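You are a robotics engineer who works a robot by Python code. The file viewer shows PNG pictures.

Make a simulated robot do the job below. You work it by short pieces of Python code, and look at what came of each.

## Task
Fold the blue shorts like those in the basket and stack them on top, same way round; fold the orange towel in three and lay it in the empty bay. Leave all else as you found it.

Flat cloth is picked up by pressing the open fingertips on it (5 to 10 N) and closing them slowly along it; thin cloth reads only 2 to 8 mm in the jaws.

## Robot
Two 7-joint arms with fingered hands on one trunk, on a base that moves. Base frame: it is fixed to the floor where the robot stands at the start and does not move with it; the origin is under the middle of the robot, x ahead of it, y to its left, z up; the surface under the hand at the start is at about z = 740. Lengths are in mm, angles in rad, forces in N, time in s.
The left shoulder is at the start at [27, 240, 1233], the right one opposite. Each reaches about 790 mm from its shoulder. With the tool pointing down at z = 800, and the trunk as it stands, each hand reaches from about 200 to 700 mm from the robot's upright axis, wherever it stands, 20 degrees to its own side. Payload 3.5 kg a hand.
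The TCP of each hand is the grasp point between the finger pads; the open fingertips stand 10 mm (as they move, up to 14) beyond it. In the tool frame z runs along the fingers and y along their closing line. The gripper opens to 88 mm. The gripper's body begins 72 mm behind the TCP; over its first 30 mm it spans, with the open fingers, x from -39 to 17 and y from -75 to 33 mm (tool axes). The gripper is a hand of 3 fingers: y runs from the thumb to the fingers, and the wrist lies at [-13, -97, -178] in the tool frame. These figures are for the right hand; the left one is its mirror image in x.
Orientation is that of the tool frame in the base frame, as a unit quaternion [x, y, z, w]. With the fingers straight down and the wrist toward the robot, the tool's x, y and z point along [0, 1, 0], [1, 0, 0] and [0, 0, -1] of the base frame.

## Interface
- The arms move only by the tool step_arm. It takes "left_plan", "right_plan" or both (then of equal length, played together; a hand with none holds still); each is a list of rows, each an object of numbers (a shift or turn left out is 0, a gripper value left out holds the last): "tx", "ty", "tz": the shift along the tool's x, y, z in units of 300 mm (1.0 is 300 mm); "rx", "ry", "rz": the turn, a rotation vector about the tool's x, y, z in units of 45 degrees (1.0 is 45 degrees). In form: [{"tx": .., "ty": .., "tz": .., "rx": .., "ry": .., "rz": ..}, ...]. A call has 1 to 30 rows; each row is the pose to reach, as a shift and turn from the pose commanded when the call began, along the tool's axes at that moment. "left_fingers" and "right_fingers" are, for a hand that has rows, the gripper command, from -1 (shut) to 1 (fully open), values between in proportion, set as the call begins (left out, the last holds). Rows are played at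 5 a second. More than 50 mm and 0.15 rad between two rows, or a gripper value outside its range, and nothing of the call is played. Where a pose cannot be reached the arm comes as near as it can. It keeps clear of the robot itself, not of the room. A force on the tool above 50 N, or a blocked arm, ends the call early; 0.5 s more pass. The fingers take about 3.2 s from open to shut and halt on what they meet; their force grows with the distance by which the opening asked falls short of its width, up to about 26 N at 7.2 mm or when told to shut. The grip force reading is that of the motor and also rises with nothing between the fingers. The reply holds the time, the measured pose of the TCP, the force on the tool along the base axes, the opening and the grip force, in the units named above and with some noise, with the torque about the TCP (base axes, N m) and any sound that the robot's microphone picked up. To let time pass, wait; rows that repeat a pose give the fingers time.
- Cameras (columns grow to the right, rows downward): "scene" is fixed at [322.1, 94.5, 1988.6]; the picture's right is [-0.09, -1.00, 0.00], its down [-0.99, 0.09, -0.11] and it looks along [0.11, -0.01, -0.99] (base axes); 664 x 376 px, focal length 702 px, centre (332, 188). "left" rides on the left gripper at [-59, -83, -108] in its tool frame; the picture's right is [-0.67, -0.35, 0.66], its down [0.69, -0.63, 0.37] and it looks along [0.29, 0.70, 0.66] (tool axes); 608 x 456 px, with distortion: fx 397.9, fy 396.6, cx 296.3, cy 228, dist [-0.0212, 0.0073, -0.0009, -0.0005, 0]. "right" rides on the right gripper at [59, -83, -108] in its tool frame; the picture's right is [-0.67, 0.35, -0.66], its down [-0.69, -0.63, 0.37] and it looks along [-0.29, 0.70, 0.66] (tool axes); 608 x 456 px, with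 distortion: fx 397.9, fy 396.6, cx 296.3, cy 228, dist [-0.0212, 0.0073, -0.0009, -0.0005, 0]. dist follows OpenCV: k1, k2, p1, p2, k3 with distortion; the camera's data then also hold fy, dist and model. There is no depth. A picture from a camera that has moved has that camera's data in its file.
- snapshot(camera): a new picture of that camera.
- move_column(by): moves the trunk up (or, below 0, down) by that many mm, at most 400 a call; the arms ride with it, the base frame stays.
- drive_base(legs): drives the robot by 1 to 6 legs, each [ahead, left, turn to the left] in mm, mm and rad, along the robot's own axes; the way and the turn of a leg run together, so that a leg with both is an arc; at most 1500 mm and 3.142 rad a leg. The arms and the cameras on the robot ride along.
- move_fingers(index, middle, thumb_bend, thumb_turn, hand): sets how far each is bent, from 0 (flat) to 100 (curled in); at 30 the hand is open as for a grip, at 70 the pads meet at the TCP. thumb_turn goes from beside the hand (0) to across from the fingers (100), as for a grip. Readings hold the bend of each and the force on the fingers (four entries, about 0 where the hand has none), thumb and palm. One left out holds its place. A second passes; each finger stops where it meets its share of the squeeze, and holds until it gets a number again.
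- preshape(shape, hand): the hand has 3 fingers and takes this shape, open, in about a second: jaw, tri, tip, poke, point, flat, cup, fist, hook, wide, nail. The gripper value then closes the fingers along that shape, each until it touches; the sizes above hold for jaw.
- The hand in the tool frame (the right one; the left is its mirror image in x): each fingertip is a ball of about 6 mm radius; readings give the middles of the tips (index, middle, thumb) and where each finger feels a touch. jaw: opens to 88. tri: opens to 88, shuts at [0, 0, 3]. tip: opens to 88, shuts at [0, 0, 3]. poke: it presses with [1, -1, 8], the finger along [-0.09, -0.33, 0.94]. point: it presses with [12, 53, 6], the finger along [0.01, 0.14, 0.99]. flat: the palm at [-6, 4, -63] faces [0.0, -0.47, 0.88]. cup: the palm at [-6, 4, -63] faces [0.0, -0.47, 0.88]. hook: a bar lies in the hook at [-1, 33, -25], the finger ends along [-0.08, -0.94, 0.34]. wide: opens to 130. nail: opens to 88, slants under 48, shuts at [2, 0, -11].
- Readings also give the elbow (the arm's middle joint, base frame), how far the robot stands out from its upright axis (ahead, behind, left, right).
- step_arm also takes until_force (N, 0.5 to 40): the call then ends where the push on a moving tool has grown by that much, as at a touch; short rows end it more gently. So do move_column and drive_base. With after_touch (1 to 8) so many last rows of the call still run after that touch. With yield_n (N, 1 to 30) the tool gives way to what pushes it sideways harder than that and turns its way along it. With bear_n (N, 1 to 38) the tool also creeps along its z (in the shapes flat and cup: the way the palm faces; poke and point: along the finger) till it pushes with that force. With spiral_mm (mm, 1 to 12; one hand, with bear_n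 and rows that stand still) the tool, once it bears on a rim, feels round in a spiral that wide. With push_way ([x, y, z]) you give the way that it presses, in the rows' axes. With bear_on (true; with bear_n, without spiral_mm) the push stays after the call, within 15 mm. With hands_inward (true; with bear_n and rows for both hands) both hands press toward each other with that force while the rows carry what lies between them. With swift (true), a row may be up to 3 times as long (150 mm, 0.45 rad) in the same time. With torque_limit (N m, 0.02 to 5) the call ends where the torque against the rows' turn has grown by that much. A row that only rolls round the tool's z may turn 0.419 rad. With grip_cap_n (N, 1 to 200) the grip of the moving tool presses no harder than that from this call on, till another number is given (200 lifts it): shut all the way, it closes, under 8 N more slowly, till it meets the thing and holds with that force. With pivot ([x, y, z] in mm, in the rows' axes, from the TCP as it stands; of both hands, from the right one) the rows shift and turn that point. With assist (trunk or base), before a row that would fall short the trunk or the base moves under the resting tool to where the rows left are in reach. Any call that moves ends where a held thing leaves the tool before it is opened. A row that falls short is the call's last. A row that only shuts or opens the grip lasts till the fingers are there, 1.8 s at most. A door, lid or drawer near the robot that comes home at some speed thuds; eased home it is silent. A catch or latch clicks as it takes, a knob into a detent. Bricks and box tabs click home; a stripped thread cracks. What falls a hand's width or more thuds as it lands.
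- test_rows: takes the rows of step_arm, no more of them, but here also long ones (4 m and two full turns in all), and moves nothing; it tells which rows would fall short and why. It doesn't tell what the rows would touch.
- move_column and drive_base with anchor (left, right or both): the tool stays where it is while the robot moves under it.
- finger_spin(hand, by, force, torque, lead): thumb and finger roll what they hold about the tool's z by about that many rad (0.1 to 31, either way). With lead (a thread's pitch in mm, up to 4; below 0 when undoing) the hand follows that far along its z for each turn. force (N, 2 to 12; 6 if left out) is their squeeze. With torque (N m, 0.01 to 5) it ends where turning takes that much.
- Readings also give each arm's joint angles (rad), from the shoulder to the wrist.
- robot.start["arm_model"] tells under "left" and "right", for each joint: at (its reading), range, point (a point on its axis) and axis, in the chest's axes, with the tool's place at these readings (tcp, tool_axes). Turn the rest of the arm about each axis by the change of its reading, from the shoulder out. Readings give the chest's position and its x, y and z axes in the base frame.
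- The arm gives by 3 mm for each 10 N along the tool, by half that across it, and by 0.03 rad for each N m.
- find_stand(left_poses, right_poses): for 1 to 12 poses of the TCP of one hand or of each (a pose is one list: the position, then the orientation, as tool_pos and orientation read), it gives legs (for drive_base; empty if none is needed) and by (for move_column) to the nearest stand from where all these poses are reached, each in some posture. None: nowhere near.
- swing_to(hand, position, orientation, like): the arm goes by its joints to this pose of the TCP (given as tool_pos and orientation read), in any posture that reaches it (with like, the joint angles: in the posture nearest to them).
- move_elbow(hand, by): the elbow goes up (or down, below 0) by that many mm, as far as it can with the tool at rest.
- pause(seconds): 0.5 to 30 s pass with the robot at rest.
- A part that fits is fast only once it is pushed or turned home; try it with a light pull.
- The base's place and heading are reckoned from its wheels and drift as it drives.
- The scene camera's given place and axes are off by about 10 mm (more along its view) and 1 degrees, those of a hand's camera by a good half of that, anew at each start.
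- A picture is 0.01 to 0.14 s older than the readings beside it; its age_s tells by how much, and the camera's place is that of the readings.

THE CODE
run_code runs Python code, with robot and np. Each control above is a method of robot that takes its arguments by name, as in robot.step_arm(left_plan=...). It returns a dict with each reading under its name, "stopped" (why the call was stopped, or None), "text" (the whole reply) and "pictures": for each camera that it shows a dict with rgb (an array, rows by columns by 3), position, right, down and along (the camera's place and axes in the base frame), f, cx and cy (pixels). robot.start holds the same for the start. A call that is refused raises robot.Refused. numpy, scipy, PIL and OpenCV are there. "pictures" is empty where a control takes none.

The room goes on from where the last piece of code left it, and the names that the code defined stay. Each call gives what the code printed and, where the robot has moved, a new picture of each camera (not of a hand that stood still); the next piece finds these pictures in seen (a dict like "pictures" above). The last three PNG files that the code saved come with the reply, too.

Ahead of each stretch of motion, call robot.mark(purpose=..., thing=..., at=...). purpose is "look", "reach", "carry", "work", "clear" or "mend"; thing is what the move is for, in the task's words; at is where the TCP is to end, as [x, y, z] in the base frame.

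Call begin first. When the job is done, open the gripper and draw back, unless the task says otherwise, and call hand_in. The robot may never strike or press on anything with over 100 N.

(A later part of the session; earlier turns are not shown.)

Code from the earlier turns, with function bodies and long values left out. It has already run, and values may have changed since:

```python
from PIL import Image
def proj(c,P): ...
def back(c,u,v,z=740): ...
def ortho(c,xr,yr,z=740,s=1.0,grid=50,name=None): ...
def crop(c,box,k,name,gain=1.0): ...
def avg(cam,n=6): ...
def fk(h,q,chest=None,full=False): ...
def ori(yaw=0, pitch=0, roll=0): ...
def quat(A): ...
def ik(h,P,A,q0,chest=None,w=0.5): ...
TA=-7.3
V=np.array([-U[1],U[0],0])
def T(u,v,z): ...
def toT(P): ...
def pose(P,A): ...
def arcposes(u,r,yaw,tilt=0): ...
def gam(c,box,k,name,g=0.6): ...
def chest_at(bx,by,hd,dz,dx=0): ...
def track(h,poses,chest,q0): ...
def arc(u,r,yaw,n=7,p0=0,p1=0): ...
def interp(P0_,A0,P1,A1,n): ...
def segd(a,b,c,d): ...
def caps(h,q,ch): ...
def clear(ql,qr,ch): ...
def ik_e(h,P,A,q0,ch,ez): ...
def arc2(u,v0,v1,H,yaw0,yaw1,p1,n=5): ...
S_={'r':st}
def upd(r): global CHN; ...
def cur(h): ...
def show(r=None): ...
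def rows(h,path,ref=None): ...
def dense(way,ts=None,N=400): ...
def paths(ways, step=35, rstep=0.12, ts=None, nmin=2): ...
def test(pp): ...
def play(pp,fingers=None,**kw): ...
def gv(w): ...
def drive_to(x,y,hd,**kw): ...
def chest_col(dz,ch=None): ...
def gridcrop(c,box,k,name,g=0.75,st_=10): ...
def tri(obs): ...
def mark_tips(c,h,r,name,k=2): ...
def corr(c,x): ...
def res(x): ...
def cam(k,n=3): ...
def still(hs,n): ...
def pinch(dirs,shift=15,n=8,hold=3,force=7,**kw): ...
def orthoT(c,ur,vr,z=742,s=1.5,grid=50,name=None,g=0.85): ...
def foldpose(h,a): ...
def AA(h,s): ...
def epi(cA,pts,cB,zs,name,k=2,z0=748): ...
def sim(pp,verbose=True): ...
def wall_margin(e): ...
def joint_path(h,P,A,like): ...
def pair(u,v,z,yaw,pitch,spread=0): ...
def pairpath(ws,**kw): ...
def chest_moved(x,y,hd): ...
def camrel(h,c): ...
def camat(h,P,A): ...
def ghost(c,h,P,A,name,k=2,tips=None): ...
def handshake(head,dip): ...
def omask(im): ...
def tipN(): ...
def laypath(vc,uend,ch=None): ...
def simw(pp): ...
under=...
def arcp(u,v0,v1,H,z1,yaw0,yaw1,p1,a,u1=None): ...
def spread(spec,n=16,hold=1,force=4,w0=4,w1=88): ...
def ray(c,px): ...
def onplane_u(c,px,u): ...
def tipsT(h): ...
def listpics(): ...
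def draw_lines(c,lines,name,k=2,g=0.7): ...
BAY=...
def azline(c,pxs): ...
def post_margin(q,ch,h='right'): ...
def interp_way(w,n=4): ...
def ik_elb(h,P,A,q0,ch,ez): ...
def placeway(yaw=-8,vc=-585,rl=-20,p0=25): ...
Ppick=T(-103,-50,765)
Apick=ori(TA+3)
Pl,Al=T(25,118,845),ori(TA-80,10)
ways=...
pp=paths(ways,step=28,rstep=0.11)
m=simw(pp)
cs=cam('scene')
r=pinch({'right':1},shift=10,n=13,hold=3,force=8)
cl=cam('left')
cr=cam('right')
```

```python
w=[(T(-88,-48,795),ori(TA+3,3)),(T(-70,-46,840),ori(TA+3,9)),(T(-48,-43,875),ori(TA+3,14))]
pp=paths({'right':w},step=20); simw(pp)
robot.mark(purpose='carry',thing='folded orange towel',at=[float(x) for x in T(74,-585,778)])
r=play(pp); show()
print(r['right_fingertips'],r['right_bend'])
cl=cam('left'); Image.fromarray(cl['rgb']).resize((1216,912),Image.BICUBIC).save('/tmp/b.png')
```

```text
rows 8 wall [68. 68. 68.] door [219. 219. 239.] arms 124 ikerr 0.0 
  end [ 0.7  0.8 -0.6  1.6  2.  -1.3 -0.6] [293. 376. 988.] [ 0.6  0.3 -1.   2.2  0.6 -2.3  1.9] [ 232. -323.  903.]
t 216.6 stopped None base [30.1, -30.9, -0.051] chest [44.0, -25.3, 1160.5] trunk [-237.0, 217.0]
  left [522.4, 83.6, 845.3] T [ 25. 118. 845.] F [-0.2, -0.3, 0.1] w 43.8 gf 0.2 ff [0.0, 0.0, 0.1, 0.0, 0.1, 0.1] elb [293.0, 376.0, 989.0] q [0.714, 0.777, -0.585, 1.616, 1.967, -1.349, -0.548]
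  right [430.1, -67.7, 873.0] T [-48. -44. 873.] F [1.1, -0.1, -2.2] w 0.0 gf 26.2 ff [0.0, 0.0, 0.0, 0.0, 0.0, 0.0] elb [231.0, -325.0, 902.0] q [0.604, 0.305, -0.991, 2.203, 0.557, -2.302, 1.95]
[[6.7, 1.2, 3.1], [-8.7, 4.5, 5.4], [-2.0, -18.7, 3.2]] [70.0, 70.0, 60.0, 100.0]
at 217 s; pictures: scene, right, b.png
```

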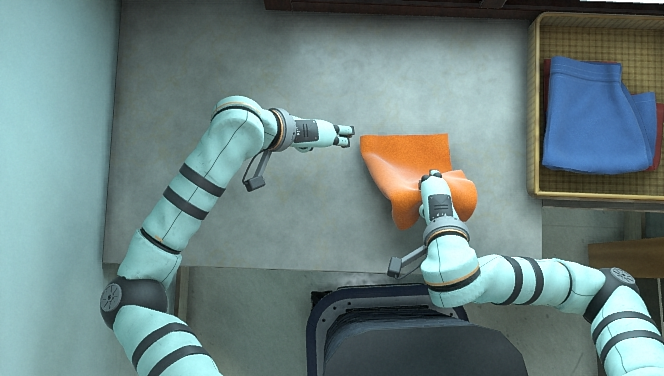

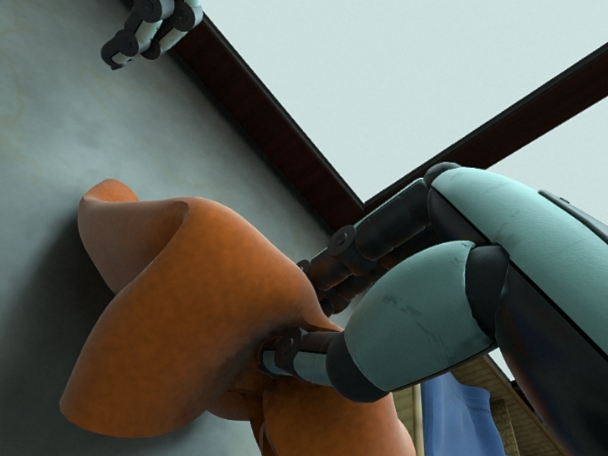

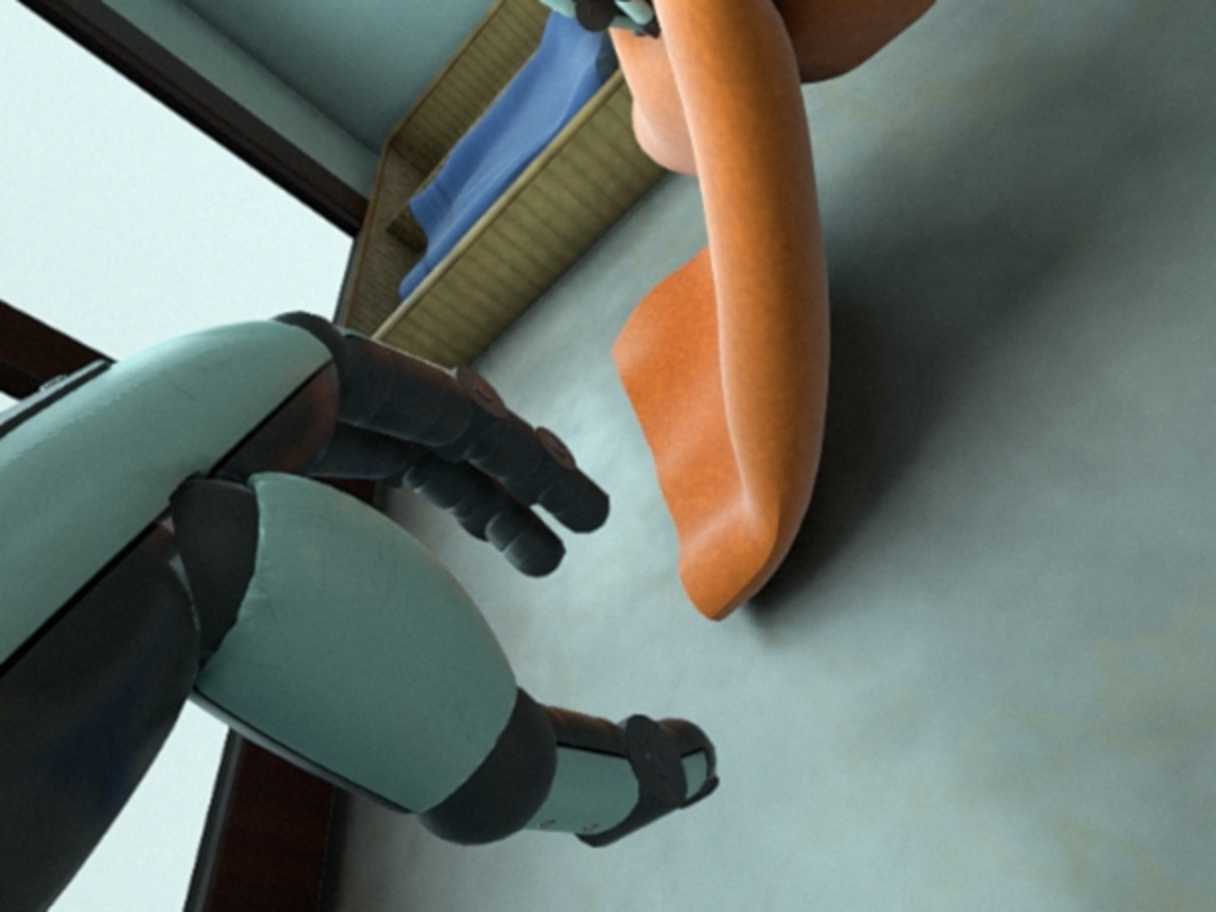

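```python
w=[(T(-18,-45,925),ori(TA+2,19)),(T(15,-62,975),ori(TA,23)),(T(50,-110,1012),ori(TA-3,25))]
pp=paths({'right':w},step=24); simw(pp); print(test(pp))
r=play(pp); show()
print(r['right_fingertips'],r['right_bend'],post_margin(np.array(r['right_joint angles']),CHN))
cl=cam('left'); Image.fromarray(cl['rgb']).resize((1216,912),Image.BICUBIC).save('/tmp/b.png')
cs=cam('scene'); gridcrop(cs,(380,40,580,260),5,'/tmp/a.png')
```

```text
rows 10 wall [67. 67. 67.] door [241. 223. 223.] arms 123 ikerr 0.0 
  end [ 0.7  0.8 -0.6  1.6  2.  -1.3 -0.5] [294. 377. 989.] [ 0.8  0.4 -0.6  2.3  0.7 -2.4  1.8] [ 288. -339.  948.]
every row is in reach
right fingertips at the last pose, as now bent (base frame): [[522.0, -141.0, 1009.0], [522.0, -157.0, 1008.0], [502.0, -145.0, 1000.0]]
t 219.7 stopped None base [30.1, -30.9, -0.051] chest [44.3, -25.4, 1160.7] trunk [-237.0, 217.0]
  left [522.4, 83.5, 845.2] T [ 25. 118. 845.] F [-0.6, -0.6, 0.1] w 43.8 gf 0.0 ff [0.1, 0.1, 0.0, 0.0, 0.0, 0.0] elb [292.0, 376.1, 989.0] q [0.714, 0.777, -0.585, 1.616, 1.965, -1.349, -0.55]
  right [518.8, -146.7, 1010.8] T [  50. -111. 1011.] F [0.8, -1.7, -1.8] w 0.0 gf 26.4 ff [0.0, 0.0, 0.0, 0.0, 0.0, 0.0] elb [285.0, -340.0, 948.0] q [0.787, 0.372, -0.6, 2.26, 0.735, -2.403, 1.784]
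[[6.7, 1.2, 3.1], [-10.3, 5.2, 5.6], [-2.6, -18.2, 2.7]] [70.0, 68.0, 61.0, 100.0] 220.23020782729117
at 220 s; pictures: scene, right, b.png, a.png
```

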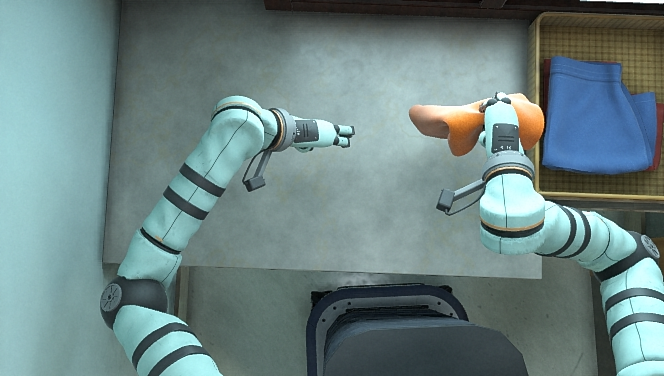

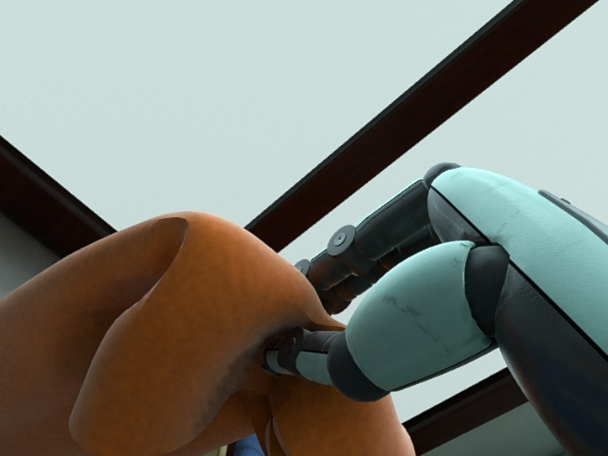

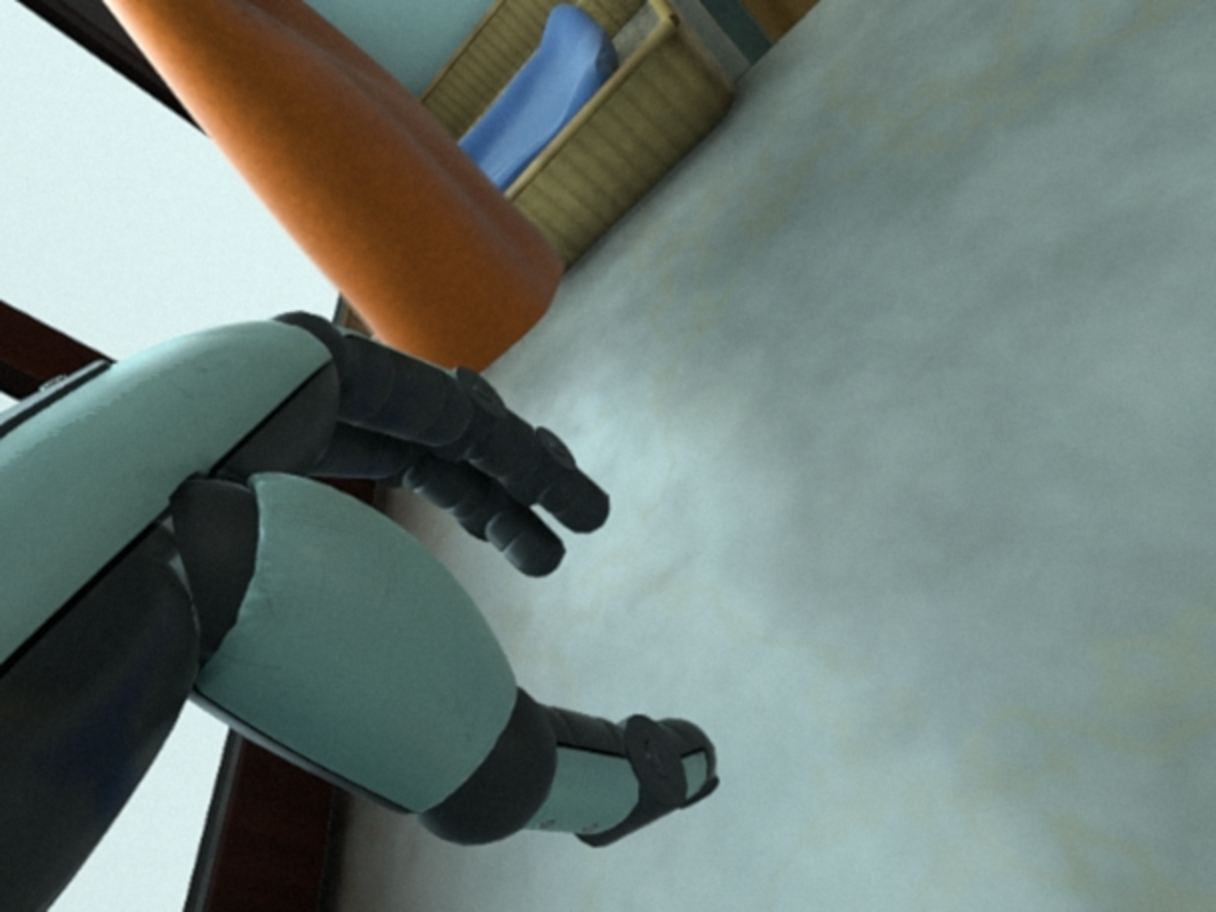

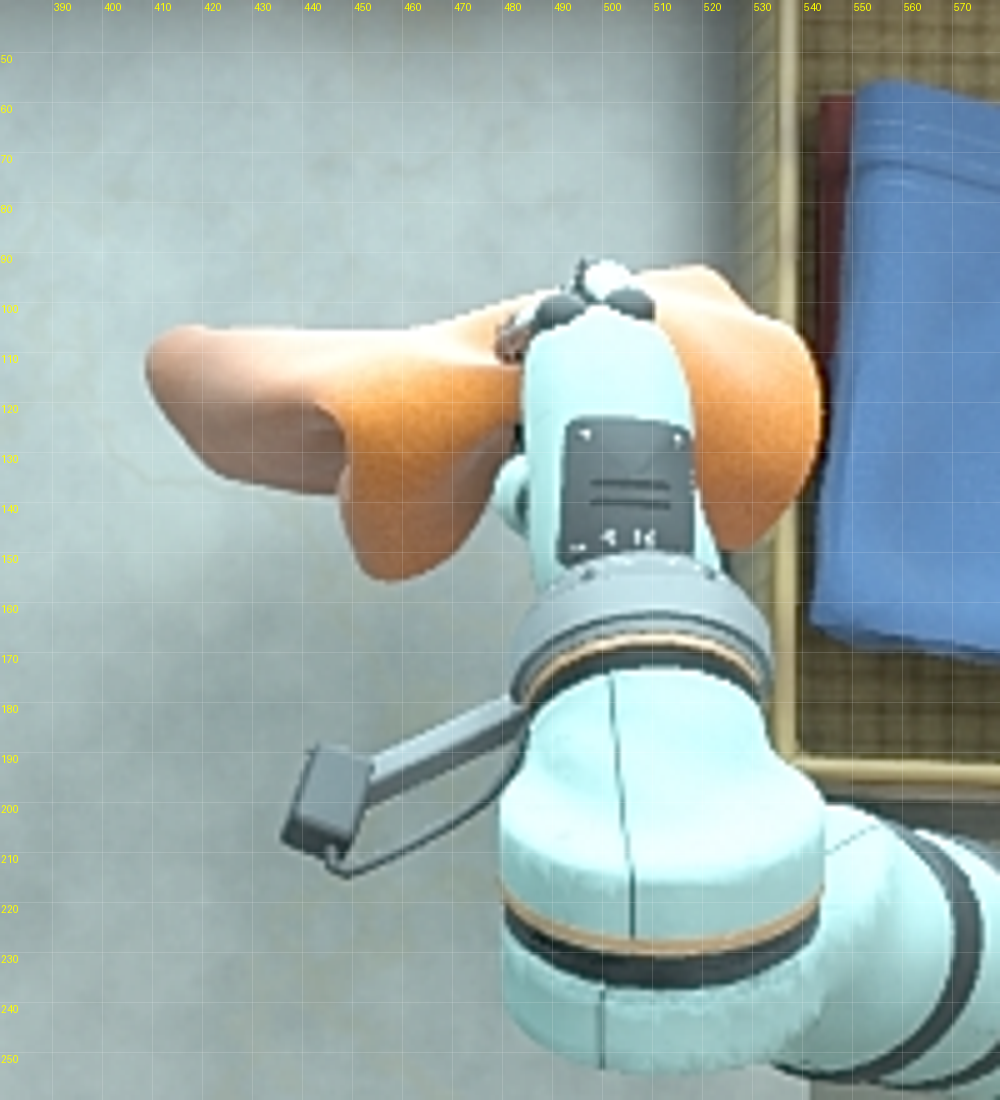

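```python
for nm,a,b in [('bottom-left front',(411,109),(242,185)),('bottom back',(424,134),(281,138)),('bottom back2',(445,138),(281,132))]:
    P,e=tri([(cs,*a),(cl,*b)]); print(nm,toT(P).round(),e)
for z in (800,820,840): print(z,[toT(back(cs,*px,z)).round() for px in [(409,112),(418,105),(424,134),(447,138)]])
for z in (940,970,1000): print(z,[toT(back(cs,*px,z)).round() for px in [(447,140),(458,155),(544,122),(528,149),(520,93)]])
# blue shorts' height along the way
for px in [(283,3),(305,30),(205,100),(200,147),(215,128),(260,50)]:
    o=np.array(cl['position']); d=ray(cl,*px)
    print(px,[toT(o+d*((vv-toT(o)[1])/(d@V))).round() for vv in(-280,-400,-480)])
```

```text
bottom-left front [ 84. -25. 831.] [9.6, 9.6]
bottom back [ 44. -46. 827.] [8.2, 8.2]
bottom back2 [ 46. -82. 815.] [2.3, 2.3]
800 [array([ 95., -21., 800.]), array([108., -37., 800.]), array([ 57., -48., 800.]), array([ 52., -87., 800.])]
820 [array([ 90., -19., 820.]), array([103., -34., 820.]), array([ 53., -45., 820.]), array([ 48., -84., 820.])]
840 [array([ 86., -17., 840.]), array([ 98., -32., 840.]), array([ 50., -42., 840.]), array([ 44., -80., 840.])]
940 [array([ 22., -64., 940.]), array([ -1., -81., 940.]), array([  53., -210.,  940.]), array([  11., -186.,  940.]), array([  97., -174.,  940.])]
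970 [array([ 16., -60., 970.]), array([ -6., -76., 970.]), array([  47., -201.,  970.]), array([   6., -178.,  970.]), array([  89., -166.,  970.])]
1000 [array([  11.,  -55., 1000.]), array([ -11.,  -71., 1000.]), array([  40., -192., 1000.]), array([   1., -169., 1000.]), array([  81., -158., 1000.])]
(283, 3) [array([  -5., -280.,  836.]), array([   7., -400.,  810.]), array([  15., -480.,  793.])]
(305, 30) [array([  -2., -280.,  798.]), array([  11., -400.,  763.]), array([  20., -480.,  740.])]
(205, 100) [array([ 142., -280.,  832.]), array([ 190., -400.,  806.]), array([ 222., -480.,  789.])]
(200, 147) [array([ 200., -280.,  798.]), array([ 263., -400.,  763.]), array([ 305., -480.,  740.])]
(215, 128) [array([ 164., -280.,  800.]), array([ 218., -400.,  765.]), array([ 254., -480.,  743.])]
(260, 50) [array([  50., -280.,  821.]), array([  75., -400.,  792.]), array([  92., -480.,  773.])]
at 220 s; pictures: none, as the robot has not moved
```

```python
def simp(pp,q=None,every=2):
    q=np.array(S_['r']['right_joint angles']) if q is None else q; mm=[]
    for i,(P,A) in enumerate(pp['right']):
        q,e=ik('right',P,A,q,CHN); m=post_margin(q,CHN); mm.append(m)
        if every and (i%every==0 or i==len(pp['right'])-1): print(i,toT(P).round(),'elb',toT(fk('right',q,CHN,True)[2][3]).round(),'m',round(m),q.round(1),round(e,1))
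    print('min post margin',round(min(mm))); return q
wT=[(T(85,-190,1046),ori(TA-4,27,0)),(T(150,-390,1052),ori(TA-5,28,-3)),(T(196,-560,1048),ori(TA-6,28,-7)),(T(207,-606,1030),ori(TA-6,28,-8))]
ppT=paths({'right':wT},step=28); qA=simp(ppT,every=3); print(test(ppT))
wL=[(T(209,-608,978),ori(TA-6,28,-8)),(T(234,-608,936),ori(TA-6,27,-8)),(T(196,-603,902),ori(TA-6,24,-11)),(T(151,-597,862),ori(TA-6,19,-15)),(T(116,-591,818),ori(TA-6,12,-19)),(T(94,-588,776),ori(TA-6,5,-22)),(T(60,-588,770),ori(TA-6,0,-22))]
simp({'right':interp_way([wT[-1]]+wL,2)},qA)
```

```text
0 [  56. -122. 1017.] elb [-153. -341.  952.] m 211 [ 0.8  0.4 -0.6  2.3  0.8 -2.4  1.8] 0.0
3 [  86. -193. 1046.] elb [-155. -403.  978.] m 149 [ 0.8  0.6 -0.4  2.3  0.8 -2.2  1.6] 0.0
6 [ 114. -272. 1050.] elb [-184. -466. 1000.] m 86 [ 0.7  0.8 -0.2  2.2  0.9 -1.9  1.4] 0.0
9 [ 139. -352. 1052.] elb [-216. -507. 1020.] m 45 [ 0.6  1.  -0.1  2.1  0.9 -1.6  1.2] 0.0
12 [ 162. -433. 1052.] elb [-238. -530. 1037.] m 22 [ 0.5  1.1  0.   1.9  0.9 -1.4  1. ] 0.0
15 [ 184. -515. 1050.] elb [-245. -541. 1054.] m 11 [ 0.5  1.1  0.1  1.7  1.  -1.1  0.7] 0.0
18 [ 204. -594. 1036.] elb [-237. -542. 1065.] m 5 [ 0.5  1.2  0.1  1.4  1.1 -0.9  0.4] 0.0
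19 [ 207. -606. 1030.] elb [-235. -541. 1066.] m 0 [ 0.5  1.2  0.   1.3  1.1 -0.9  0.4] 0.0
min post margin 0
every row is in reach
right fingertips at the last pose, as now bent (base frame): [[614.0, -653.0, 1028.0], [614.0, -670.0, 1029.0], [595.0, -658.0, 1020.0]]
0 [ 207. -606. 1030.] elb [-235. -541. 1066.] m 0 [ 0.5  1.2  0.   1.3  1.1 -0.9  0.4] 0.0
2 [ 209. -608.  978.] elb [-238. -532. 1043.] m 3 [ 0.5  1.1  0.   1.3  1.  -0.8  0.3] 0.0
4 [ 234. -608.  936.] elb [-210. -511. 1034.] m 16 [ 0.6  1.  -0.1  1.1  1.  -0.7  0.2] 0.0
6 [ 196. -603.  902.] elb [-245. -518. 1010.] m 16 [ 0.4  1.   0.   1.2  0.8 -0.7  0.3] 0.0
8 [ 151. -597.  862.] elb [-279. -520.  990.] m 19 [ 0.3  0.9  0.1  1.4  0.7 -0.8  0.4] 0.0
10 [ 116. -591.  818.] elb [-296. -516.  976.] m 31 [ 0.2  0.9  0.   1.4  0.6 -0.9  0.5] 0.0
12 [  94. -588.  776.] elb [-296. -509.  967.] m 41 [ 0.2  0.9 -0.   1.4  0.6 -1.   0.5] 0.0
14 [  60. -588.  770.] elb [-316. -518.  971.] m 34 [ 0.1  0.9 -0.   1.5  0.7 -1.1  0.5] 0.0
min post margin 0
at 221 s; pictures: scene
```

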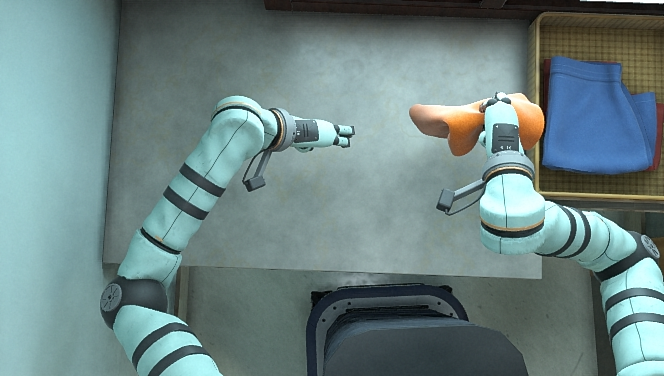

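```python
wT1=[(T(85,-190,1044),ori(TA-4,26,0)),(T(140,-350,1050),ori(TA-5,25,-4))]
wT2=[(T(180,-500,1048),ori(TA-7,23,-9)),(T(203,-590,1040),ori(TA-7,22,-11)),(T(207,-607,1015),ori(TA-7,22,-12))]
wL=[(T(209,-608,978),ori(TA-7,22,-12)),(T(234,-608,936),ori(TA-7,22,-12)),(T(196,-603,902),ori(TA-7,20,-14)),(T(151,-597,862),ori(TA-7,16,-17)),(T(116,-591,818),ori(TA-7,11,-20)),(T(94,-588,776),ori(TA-7,5,-22)),(T(60,-588,770),ori(TA-7,0,-22))]
q1=simp(paths({'right':wT1},step=28),every=4)
for ez in (1000,990,980,970,960):
    q2,e=ik_elb('right',*wT1[-1],q1,CHN,ez); print(ez,toT(fk('right',q2,CHN,True)[2][3]).round(),q2.round(1),round(e,1))
q2,e=ik_elb('right',*wT1[-1],q1,CHN,985)
q3=simp({'right':interp_way([wT1[-1]]+wT2+wL,3)},q2,every=3)
```

```text
0 [  55. -121. 1017.] elb [-153. -340.  952.] m 212 [ 0.8  0.4 -0.6  2.3  0.8 -2.4  1.8] 0.0
4 [  94. -213. 1046.] elb [-159. -417.  983.] m 135 [ 0.8  0.7 -0.3  2.3  0.9 -2.2  1.6] 0.0
8 [ 128. -312. 1050.] elb [-192. -481. 1009.] m 71 [ 0.7  0.9 -0.2  2.1  0.9 -1.8  1.3] 0.0
10 [ 140. -350. 1050.] elb [-204. -498. 1018.] m 54 [ 0.6  0.9 -0.1  2.1  0.9 -1.7  1.2] 0.0
min post margin 54
1000 [-202. -482. 1000.] [ 0.6  0.9 -0.   2.1  0.9 -1.8  1.2] 0.0
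990 [-200. -472.  990.] [ 0.6  0.8 -0.   2.1  0.9 -1.8  1.1] 0.0
980 [-198. -461.  980.] [ 0.6  0.8  0.   2.1  0.9 -1.8  1.1] 0.0
970 [-195. -447.  970.] [ 0.6  0.7  0.1  2.1  0.9 -1.8  1. ] 0.0
960 [-193. -432.  960.] [ 0.6  0.6  0.1  2.1  0.8 -1.9  1. ] 0.0
0 [ 140. -350. 1050.] elb [-199. -467.  985.] m 85 [ 0.6  0.8  0.   2.1  0.9 -1.8  1.1] 0.0
3 [ 180. -500. 1048.] elb [-215. -508. 1021.] m 44 [ 0.6  1.   0.2  1.7  0.9 -1.5  0.7] 0.0
6 [ 203. -590. 1040.] elb [-208. -516. 1046.] m 26 [ 0.6  1.   0.2  1.4  1.  -1.2  0.4] 0.0
9 [ 207. -607. 1015.] elb [-209. -514. 1041.] m 20 [ 0.6  1.   0.2  1.3  0.9 -1.1  0.3] 0.0
12 [ 209. -608.  978.] elb [-213. -509. 1026.] m 22 [ 0.6  1.   0.2  1.2  0.9 -1.   0.3] 0.0
15 [ 234. -608.  936.] elb [-192. -490. 1022.] m 37 [ 0.7  0.9  0.1  1.   0.8 -0.9  0.2] 0.0
18 [ 196. -603.  902.] elb [-229. -498.  994.] m 32 [ 0.5  0.9  0.1  1.2  0.8 -0.9  0.3] 0.0
21 [ 151. -597.  862.] elb [-267. -501.  972.] m 31 [ 0.3  0.8  0.2  1.4  0.7 -1.   0.4] 0.0
24 [ 116. -591.  818.] elb [-290. -496.  955.] m 41 [ 0.2  0.8  0.1  1.4  0.6 -1.   0.4] 0.0
27 [  94. -588.  776.] elb [-295. -490.  947.] m 48 [ 0.2  0.8  0.1  1.4  0.6 -1.1  0.4] 0.0
30 [  60. -588.  770.] elb [-316. -498.  948.] m 41 [ 0.2  0.8  0.1  1.5  0.7 -1.2  0.4] 0.0
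min post margin 20
at 221 s; pictures: none, as the robot has not moved
```

```python
q2=q1.copy()
for ez in (960,945,935,925,915):
    for _ in range(3): q2,e=ik_elb('right',*wT1[-1],q2,CHN,ez)
    print(ez,toT(fk('right',q2,CHN,True)[2][3]).round(),q2.round(1),round(e,1))
    if ez in(945,925): simp({'right':interp_way([wT1[-1]]+wT2+wL,3)},q2.copy(),every=6)
```

```text
960 [-193. -432.  960.] [ 0.6  0.6  0.1  2.1  0.8 -1.9  1. ] 0.0
945 [-188. -402.  945.] [ 0.6  0.5  0.2  2.1  0.8 -1.9  0.9] 0.0
0 [ 140. -350. 1050.] elb [-188. -402.  945.] m 150 [ 0.6  0.5  0.2  2.1  0.8 -1.9  0.9] 0.0
6 [ 203. -590. 1040.] elb [-187. -485. 1020.] m 43 [ 0.7  0.9  0.4  1.4  0.9 -1.4  0.3] 0.0
12 [ 209. -608.  978.] elb [-198. -481. 1002.] m 37 [ 0.6  0.8  0.4  1.2  0.8 -1.1  0.1] 0.0
18 [ 196. -603.  902.] elb [-218. -470.  972.] m 45 [ 0.5  0.7  0.3  1.2  0.7 -1.   0.1] 0.0
24 [ 116. -591.  818.] elb [-282. -461.  927.] m 49 [ 0.3  0.6  0.3  1.4  0.6 -1.1  0.2] 0.0
30 [  60. -588.  770.] elb [-309. -459.  917.] m 48 [ 0.2  0.6  0.3  1.5  0.6 -1.3  0.2] 0.0
min post margin 36
935 [-183. -371.  935.] [ 0.7  0.4  0.2  2.1  0.7 -1.9  0.8] 0.0
925 [-174. -313.  928.] [ 0.7  0.2  0.4  2.1  0.6 -1.9  0.6] 0.0
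0 [ 140. -350. 1050.] elb [-174. -313.  928.] m 226 [ 0.7  0.2  0.4  2.1  0.6 -1.9  0.6] 0.0
6 [ 203. -590. 1040.] elb [-159. -441. 1004.] m 67 [ 0.8  0.7  0.6  1.4  0.7 -1.5  0.1] 0.0
12 [ 209. -608.  978.] elb [-175. -443.  987.] m 58 [ 0.7  0.7  0.6  1.3  0.7 -1.2 -0. ] 0.0
18 [ 196. -603.  902.] elb [-199. -433.  956.] m 59 [ 0.6  0.6  0.6  1.2  0.6 -1.1 -0.1] 0.0
24 [ 116. -591.  818.] elb [-262. -415.  906.] m 57 [ 0.4  0.5  0.5  1.4  0.5 -1.2 -0. ] 0.0
30 [  60. -588.  770.] elb [-290. -409.  893.] m 51 [ 0.3  0.4  0.5  1.5  0.5 -1.3 -0. ] 0.0
min post margin 51
915 [-174. -313.  928.] [ 0.7  0.2  0.4  2.1  0.6 -1.9  0.6] 0.0
at 221 s; pictures: none, as the robot has not moved
```

```python
robot.mark(purpose='carry',thing='folded orange towel to the empty bay',at=[float(x) for x in T(94,-588,776)])
r=play(paths({'right':wT1},step=28)); show()
print('margin',post_margin(np.array(r['right_joint angles']),CHN))
ez=r['right_elbow'][2]
r=upd(robot.move_elbow(hand='right',by=float(930-ez))); show()
print('margin',post_margin(np.array(r['right_joint angles']),CHN))
simp({'right':interp_way([cur('right')]+wT2+wL,3)},every=6)
cl=cam('left'); Image.fromarray(cl['rgb']).resize((1216,912),Image.BICUBIC).save('/tmp/b.png')
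```

```text
t 224.3 stopped None base [30.1, -30.9, -0.051] chest [44.2, -26.6, 1160.7] trunk [-237.0, 217.0]
  left [522.4, 82.7, 845.3] T [ 25. 117. 845.] F [-0.6, -0.1, 0.3] w 43.8 gf 0.1 ff [0.0, 0.0, 0.0, 0.1, 0.0, 0.0] elb [292.0, 376.1, 989.0] q [0.714, 0.777, -0.585, 1.616, 1.967, -1.349, -0.55]
  right [575.8, -395.0, 1050.2] T [ 139. -350. 1050.] F [3.1, -2.7, -1.1] w 0.0 gf 25.9 ff [0.1, 0.0, 0.0, 0.0, 0.0, 0.0] elb [214.0, -501.0, 1021.0] q [0.613, 0.956, -0.105, 2.087, 0.939, -1.728, 1.246]
margin 50.93498296660539
t 225.6 stopped None base [30.1, -30.9, -0.051] chest [44.4, -26.1, 1160.8] trunk [-237.0, 217.0]
  left [522.4, 82.9, 845.2] T [ 25. 118. 845.] F [-0.1, -0.4, -0.1] w 43.8 gf 0.1 ff [0.1, 0.1, 0.0, 0.0, 0.0, 0.0] elb [292.0, 376.1, 989.0] q [0.714, 0.777, -0.585, 1.616, 1.965, -1.349, -0.55]
  right [576.1, -394.0, 1050.4] T [ 139. -349. 1050.] F [2.1, -0.6, -1.0] w 0.0 gf 26.0 ff [0.1, 0.0, 0.0, 0.0, 0.0, 0.0] elb [254.0, -371.0, 934.0] q [0.658, 0.38, 0.258, 2.089, 0.744, -1.95, 0.768]
margin 185.11792944763135
0 [ 139. -349. 1050.] elb [-182. -367.  934.] m 185 [ 0.7  0.4  0.3  2.1  0.7 -1.9  0.8] 0.0
6 [ 203. -590. 1040.] elb [-176. -469. 1011.] m 52 [ 0.7  0.8  0.5  1.4  0.8 -1.4  0.2] 0.0
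12 [ 209. -608.  978.] elb [-189. -467.  994.] m 45 [ 0.7  0.8  0.4  1.3  0.8 -1.2  0.1] 0.0
18 [ 196. -603.  902.] elb [-211. -456.  964.] m 50 [ 0.6  0.7  0.4  1.2  0.7 -1.   0.1] 0.0
24 [ 116. -591.  818.] elb [-275. -444.  917.] m 52 [ 0.3  0.6  0.4  1.4  0.5 -1.1  0.1] 0.0
30 [  60. -588.  770.] elb [-303. -440.  906.] m 51 [ 0.2  0.5  0.4  1.5  0.6 -1.3  0.1] 0.0
min post margin 44
at 226 s; pictures: scene, right, b.png
```

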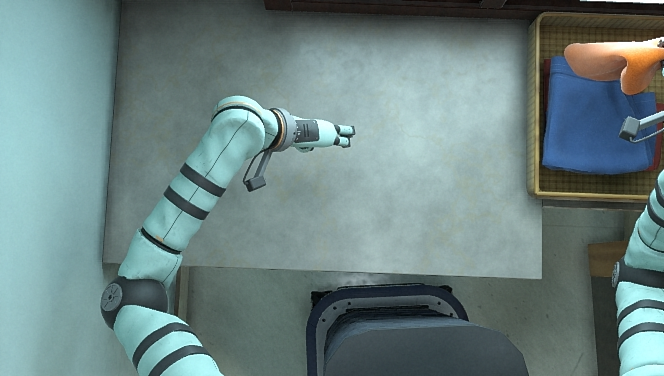

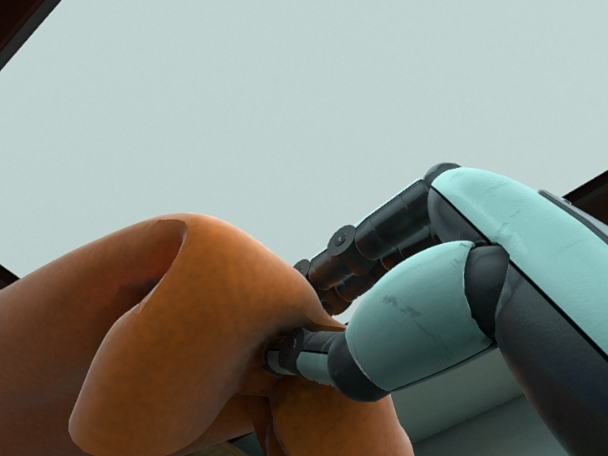

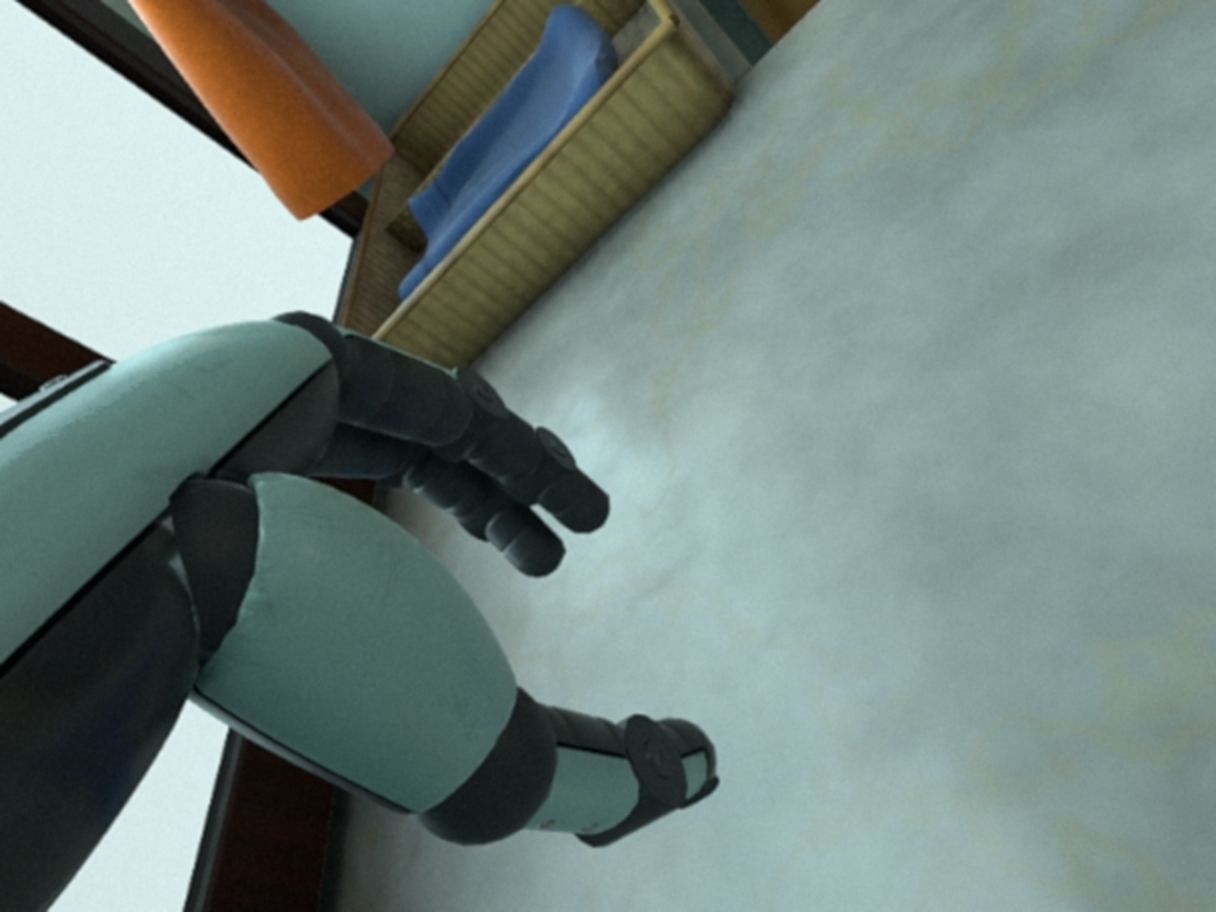

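```python
cs=cam('scene'); gridcrop(cs,(540,10,664,130),8,'/tmp/a.png')
for nm,a,b in [('front',(570,46),(150,108)),('left',(565,54),(170,100)),('back',(580,74),(196,76))]:
    P,e=tri([(cs,*a),(cl,*b)]); print(nm,toT(P).round(),e)
for z in (860,): print(z,[toT(back(cs,*px,z)).round() for px in [(565,53),(572,44),(580,74),(610,81)]])
```

```text
front [ 192. -272.  877.] [1.3, 1.3]
left [ 175. -270.  866.] [9.0, 9.0]
back [ 142. -298.  856.] [11.4, 11.4]
860 [array([ 187., -269.,  860.]), array([ 203., -281.,  860.]), array([ 152., -294.,  860.]), array([ 142., -343.,  860.])]
at 226 s; pictures: a.png
```

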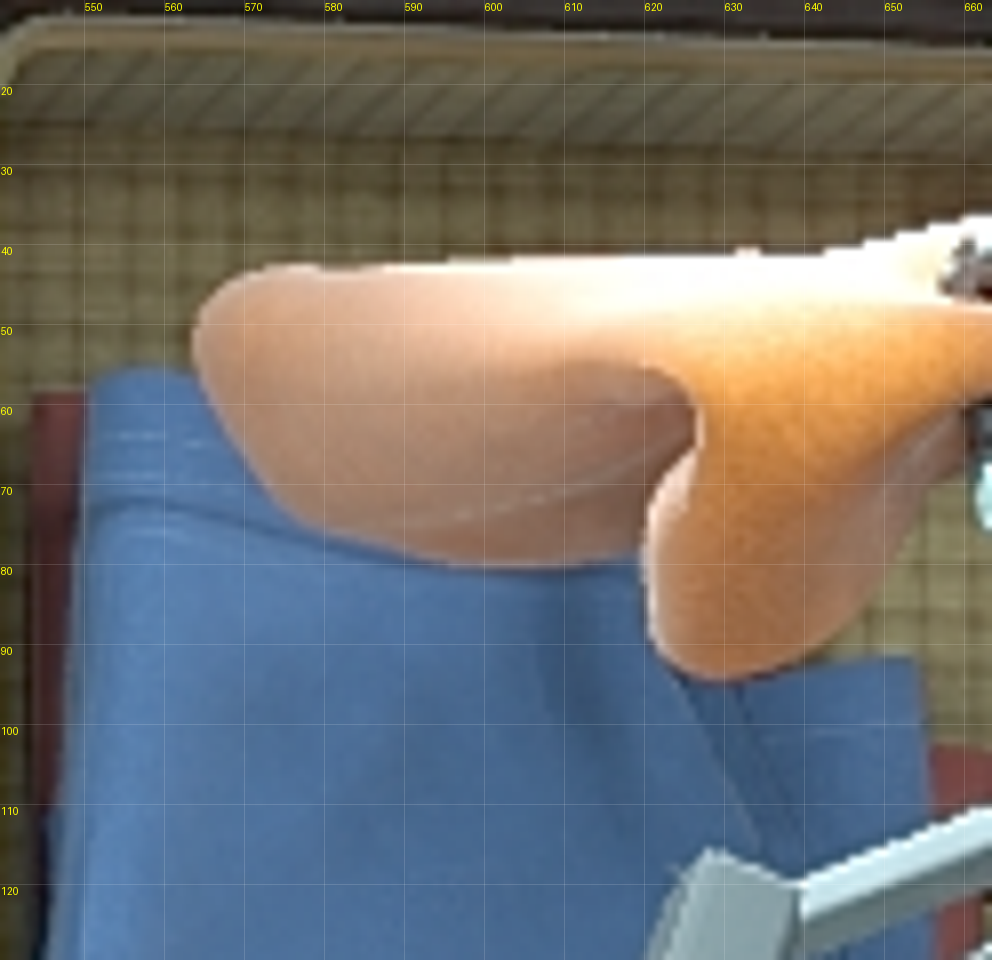

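```python
wT2=[(T(178,-490,1048),ori(TA-7,23,-9)),(T(201,-582,1040),ori(TA-7,22,-11)),(T(206,-598,1012),ori(TA-7,22,-12)),(T(208,-598,975),ori(TA-7,22,-12))]
pp=paths({'right':wT2},step=24); simp(pp,every=0); print(test(pp))
r=play(pp); show()
print('margin',post_margin(np.array(r['right_joint angles']),CHN))
cl=cam('left',5); 
draw_lines(cl,BAY,'/tmp/b.png',k=3); Image.open('/tmp/b.png').crop((300,0,1200,600)).resize((1350,900),Image.BICUBIC).save('/tmp/b.png')
cr=cam('right'); draw_lines(cr,BAY,'/tmp/c.png')
```

```text
min post margin 49
every row is in reach
right fingertips at the last pose, as now bent (base frame): [[617.0, -647.0, 972.0], [615.0, -664.0, 973.0], [596.0, -651.0, 966.0]]
t 229.2 stopped None base [30.1, -30.9, -0.051] chest [44.3, -27.0, 1160.8] trunk [-237.0, 217.0]
  left [522.4, 82.3, 845.4] T [ 25. 117. 845.] F [0.1, -0.5, 0.1] w 43.8 gf 0.0 ff [0.0, 0.1, 0.1, 0.1, 0.0, 0.0] elb [292.0, 376.1, 989.0] q [0.712, 0.777, -0.585, 1.618, 1.965, -1.347, -0.55]
  right [612.0, -651.5, 974.3] T [ 207. -600.  974.] F [0.1, -0.1, -0.4] w 0.0 gf 26.1 ff [0.0, 0.0, 0.1, 0.1, 0.1, 0.1] elb [229.0, -469.1, 989.0] q [0.63, 0.747, 0.426, 1.302, 0.757, -1.203, 0.133]
margin 47.98441853532873
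at 230 s; pictures: scene, right, b.png, c.png
```

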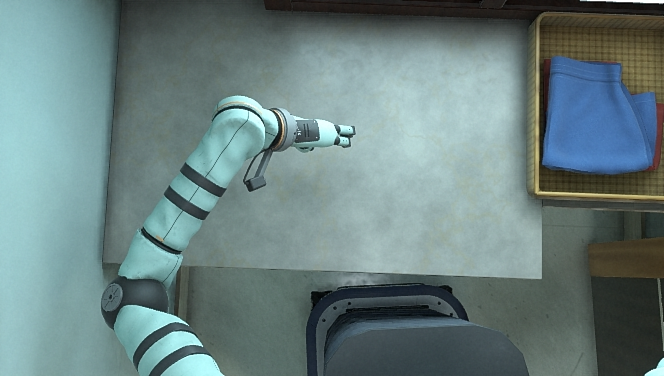

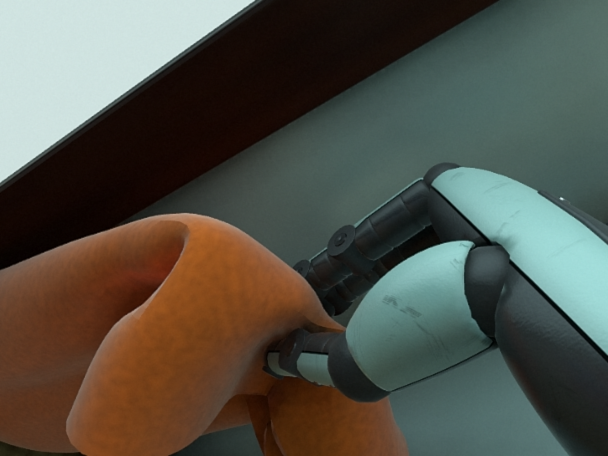

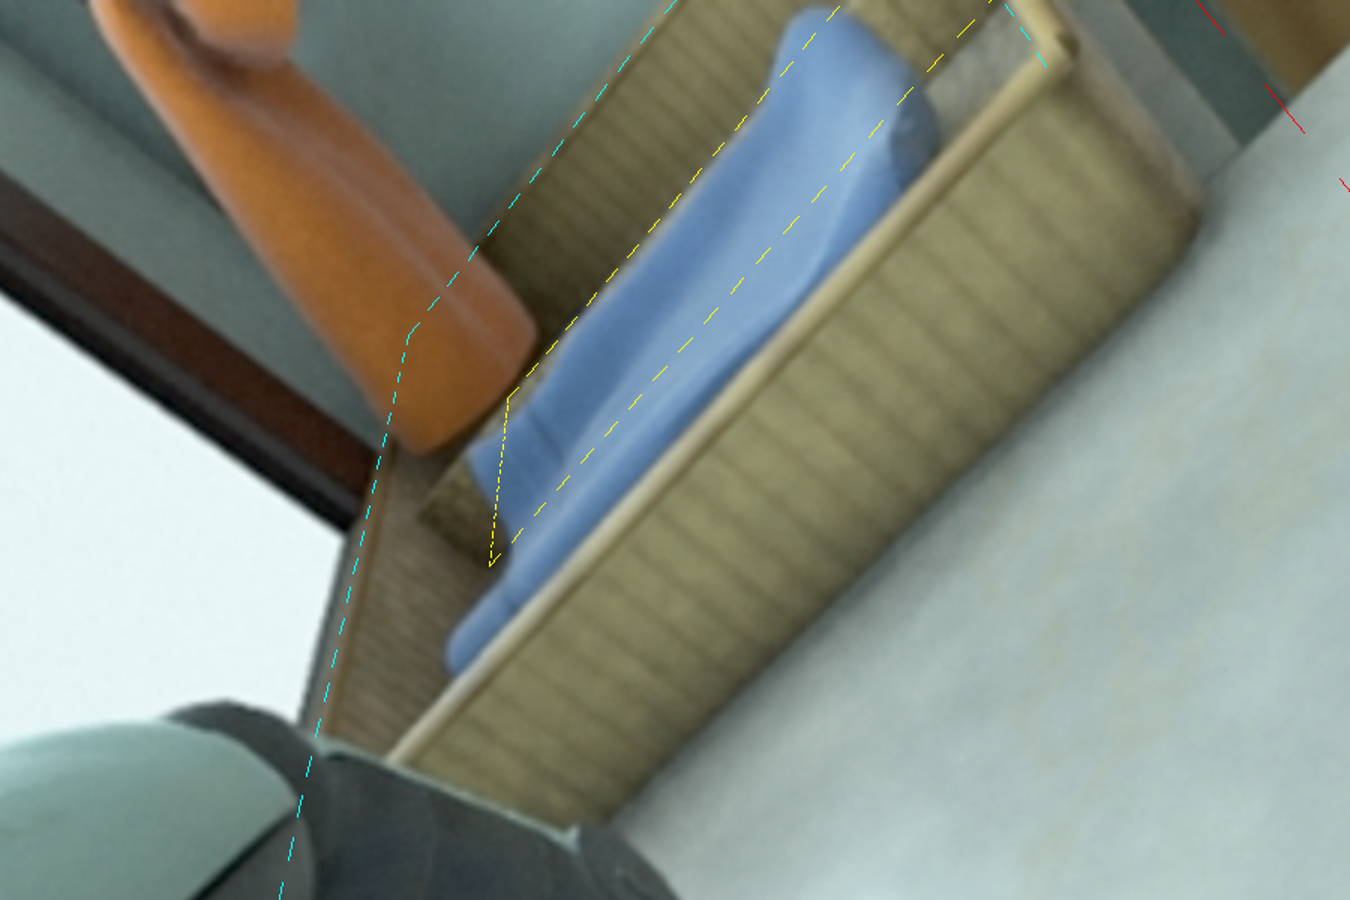

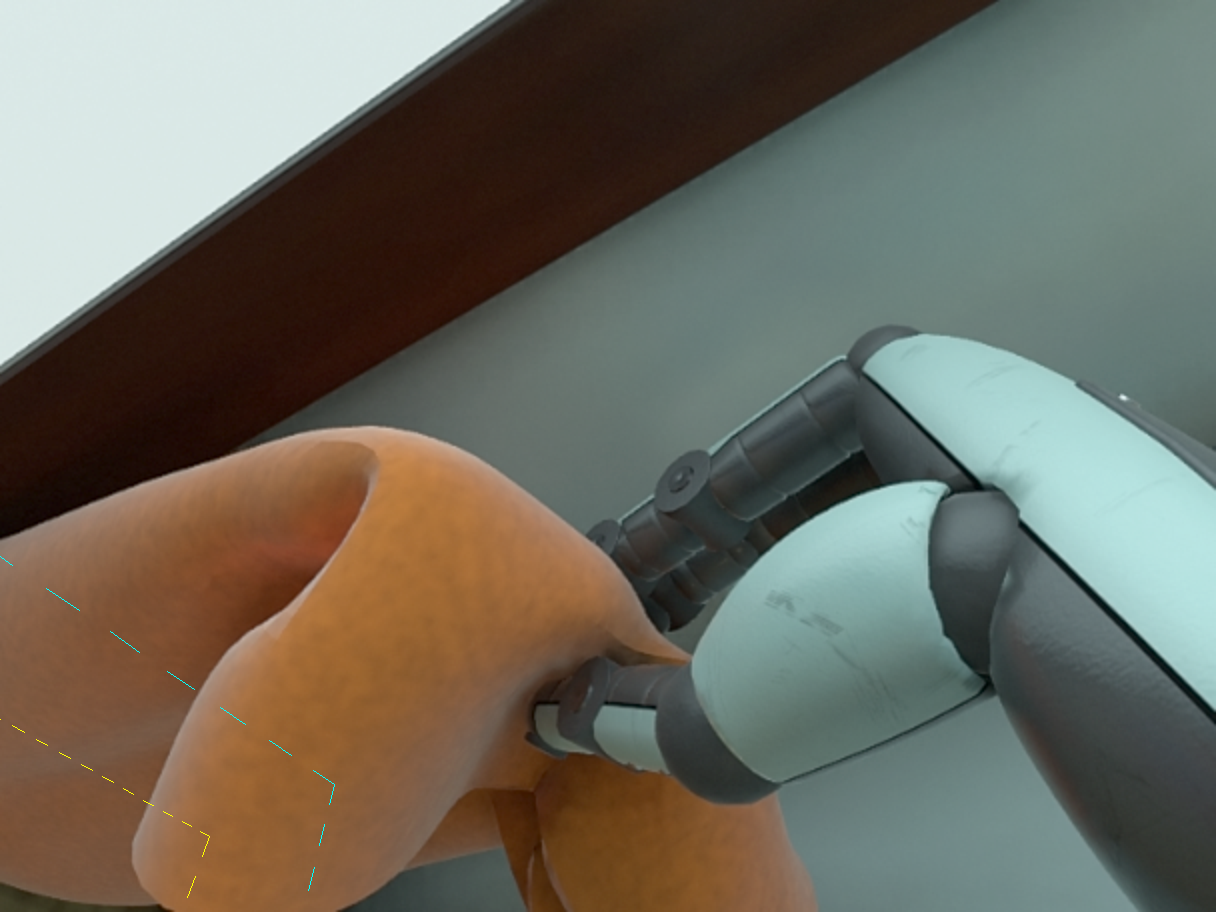

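```python
def onplane_v(c,px,vv):
    o=np.array(c['position']); d=ray(c,*px); return toT(o+d*((vv-toT(o)[1])/(d@V))).round()
print('front',onplane_v(cl,(193.3,100.5),-528),'back',onplane_v(cl,(219,75),-600),'divider far top',onplane_v(cl,(193,115),-503))
wL1=[(T(226,-598,950),ori(TA-7,22,-12)),(T(228,-598,930),ori(TA-7,22,-12)),(T(196,-597,901),ori(TA-7,20,-13)),(T(153,-594,862),ori(TA-7,17,-15))]
pp=paths({'right':wL1},step=15); simp(pp,every=0); print(test(pp))
r=play(pp); show()
print('margin',post_margin(np.array(r['right_joint angles']),CHN))
cl=cam('left',5); 
draw_lines(cl,BAY[:1],'/tmp/b.png',k=3); Image.open('/tmp/b.png').crop((300,0,1200,600)).resize((1350,900),Image.BICUBIC).save('/tmp/b.png')
cr=cam('right'); draw_lines(cr,BAY,'/tmp/c.png')
```

```text
front [ 256. -528.  793.] back [ 209. -600.  772.] divider far top [ 269. -503.  782.]
min post margin 45
every row is in reach
right fingertips at the last pose, as now bent (base frame): [[563.0, -635.0, 859.0], [562.0, -651.0, 861.0], [542.0, -639.0, 856.0]]
t 233.0 stopped None base [30.1, -30.9, -0.051] chest [44.1, -27.0, 1159.9] trunk [-237.0, 217.0]
  left [522.2, 82.4, 845.4] T [ 25. 117. 845.] F [0.7, -0.8, -0.2] w 43.8 gf 0.0 ff [0.0, 0.1, 0.0, 0.1, 0.0, 0.0] elb [293.0, 376.0, 989.0] q [0.714, 0.778, -0.585, 1.618, 1.967, -1.349, -0.546]
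  right [559.0, -638.7, 862.7] T [ 153. -594.  863.] F [2.5, 0.0, 0.1] w 0.0 gf 25.4 ff [0.1, 0.0, 0.0, 0.1, 0.0, 0.0] elb [174.0, -450.0, 935.0] q [0.4, 0.627, 0.426, 1.403, 0.653, -1.096, 0.112]
margin 44.89672065244946
at 234 s; pictures: scene, right, b.png, c.png
```

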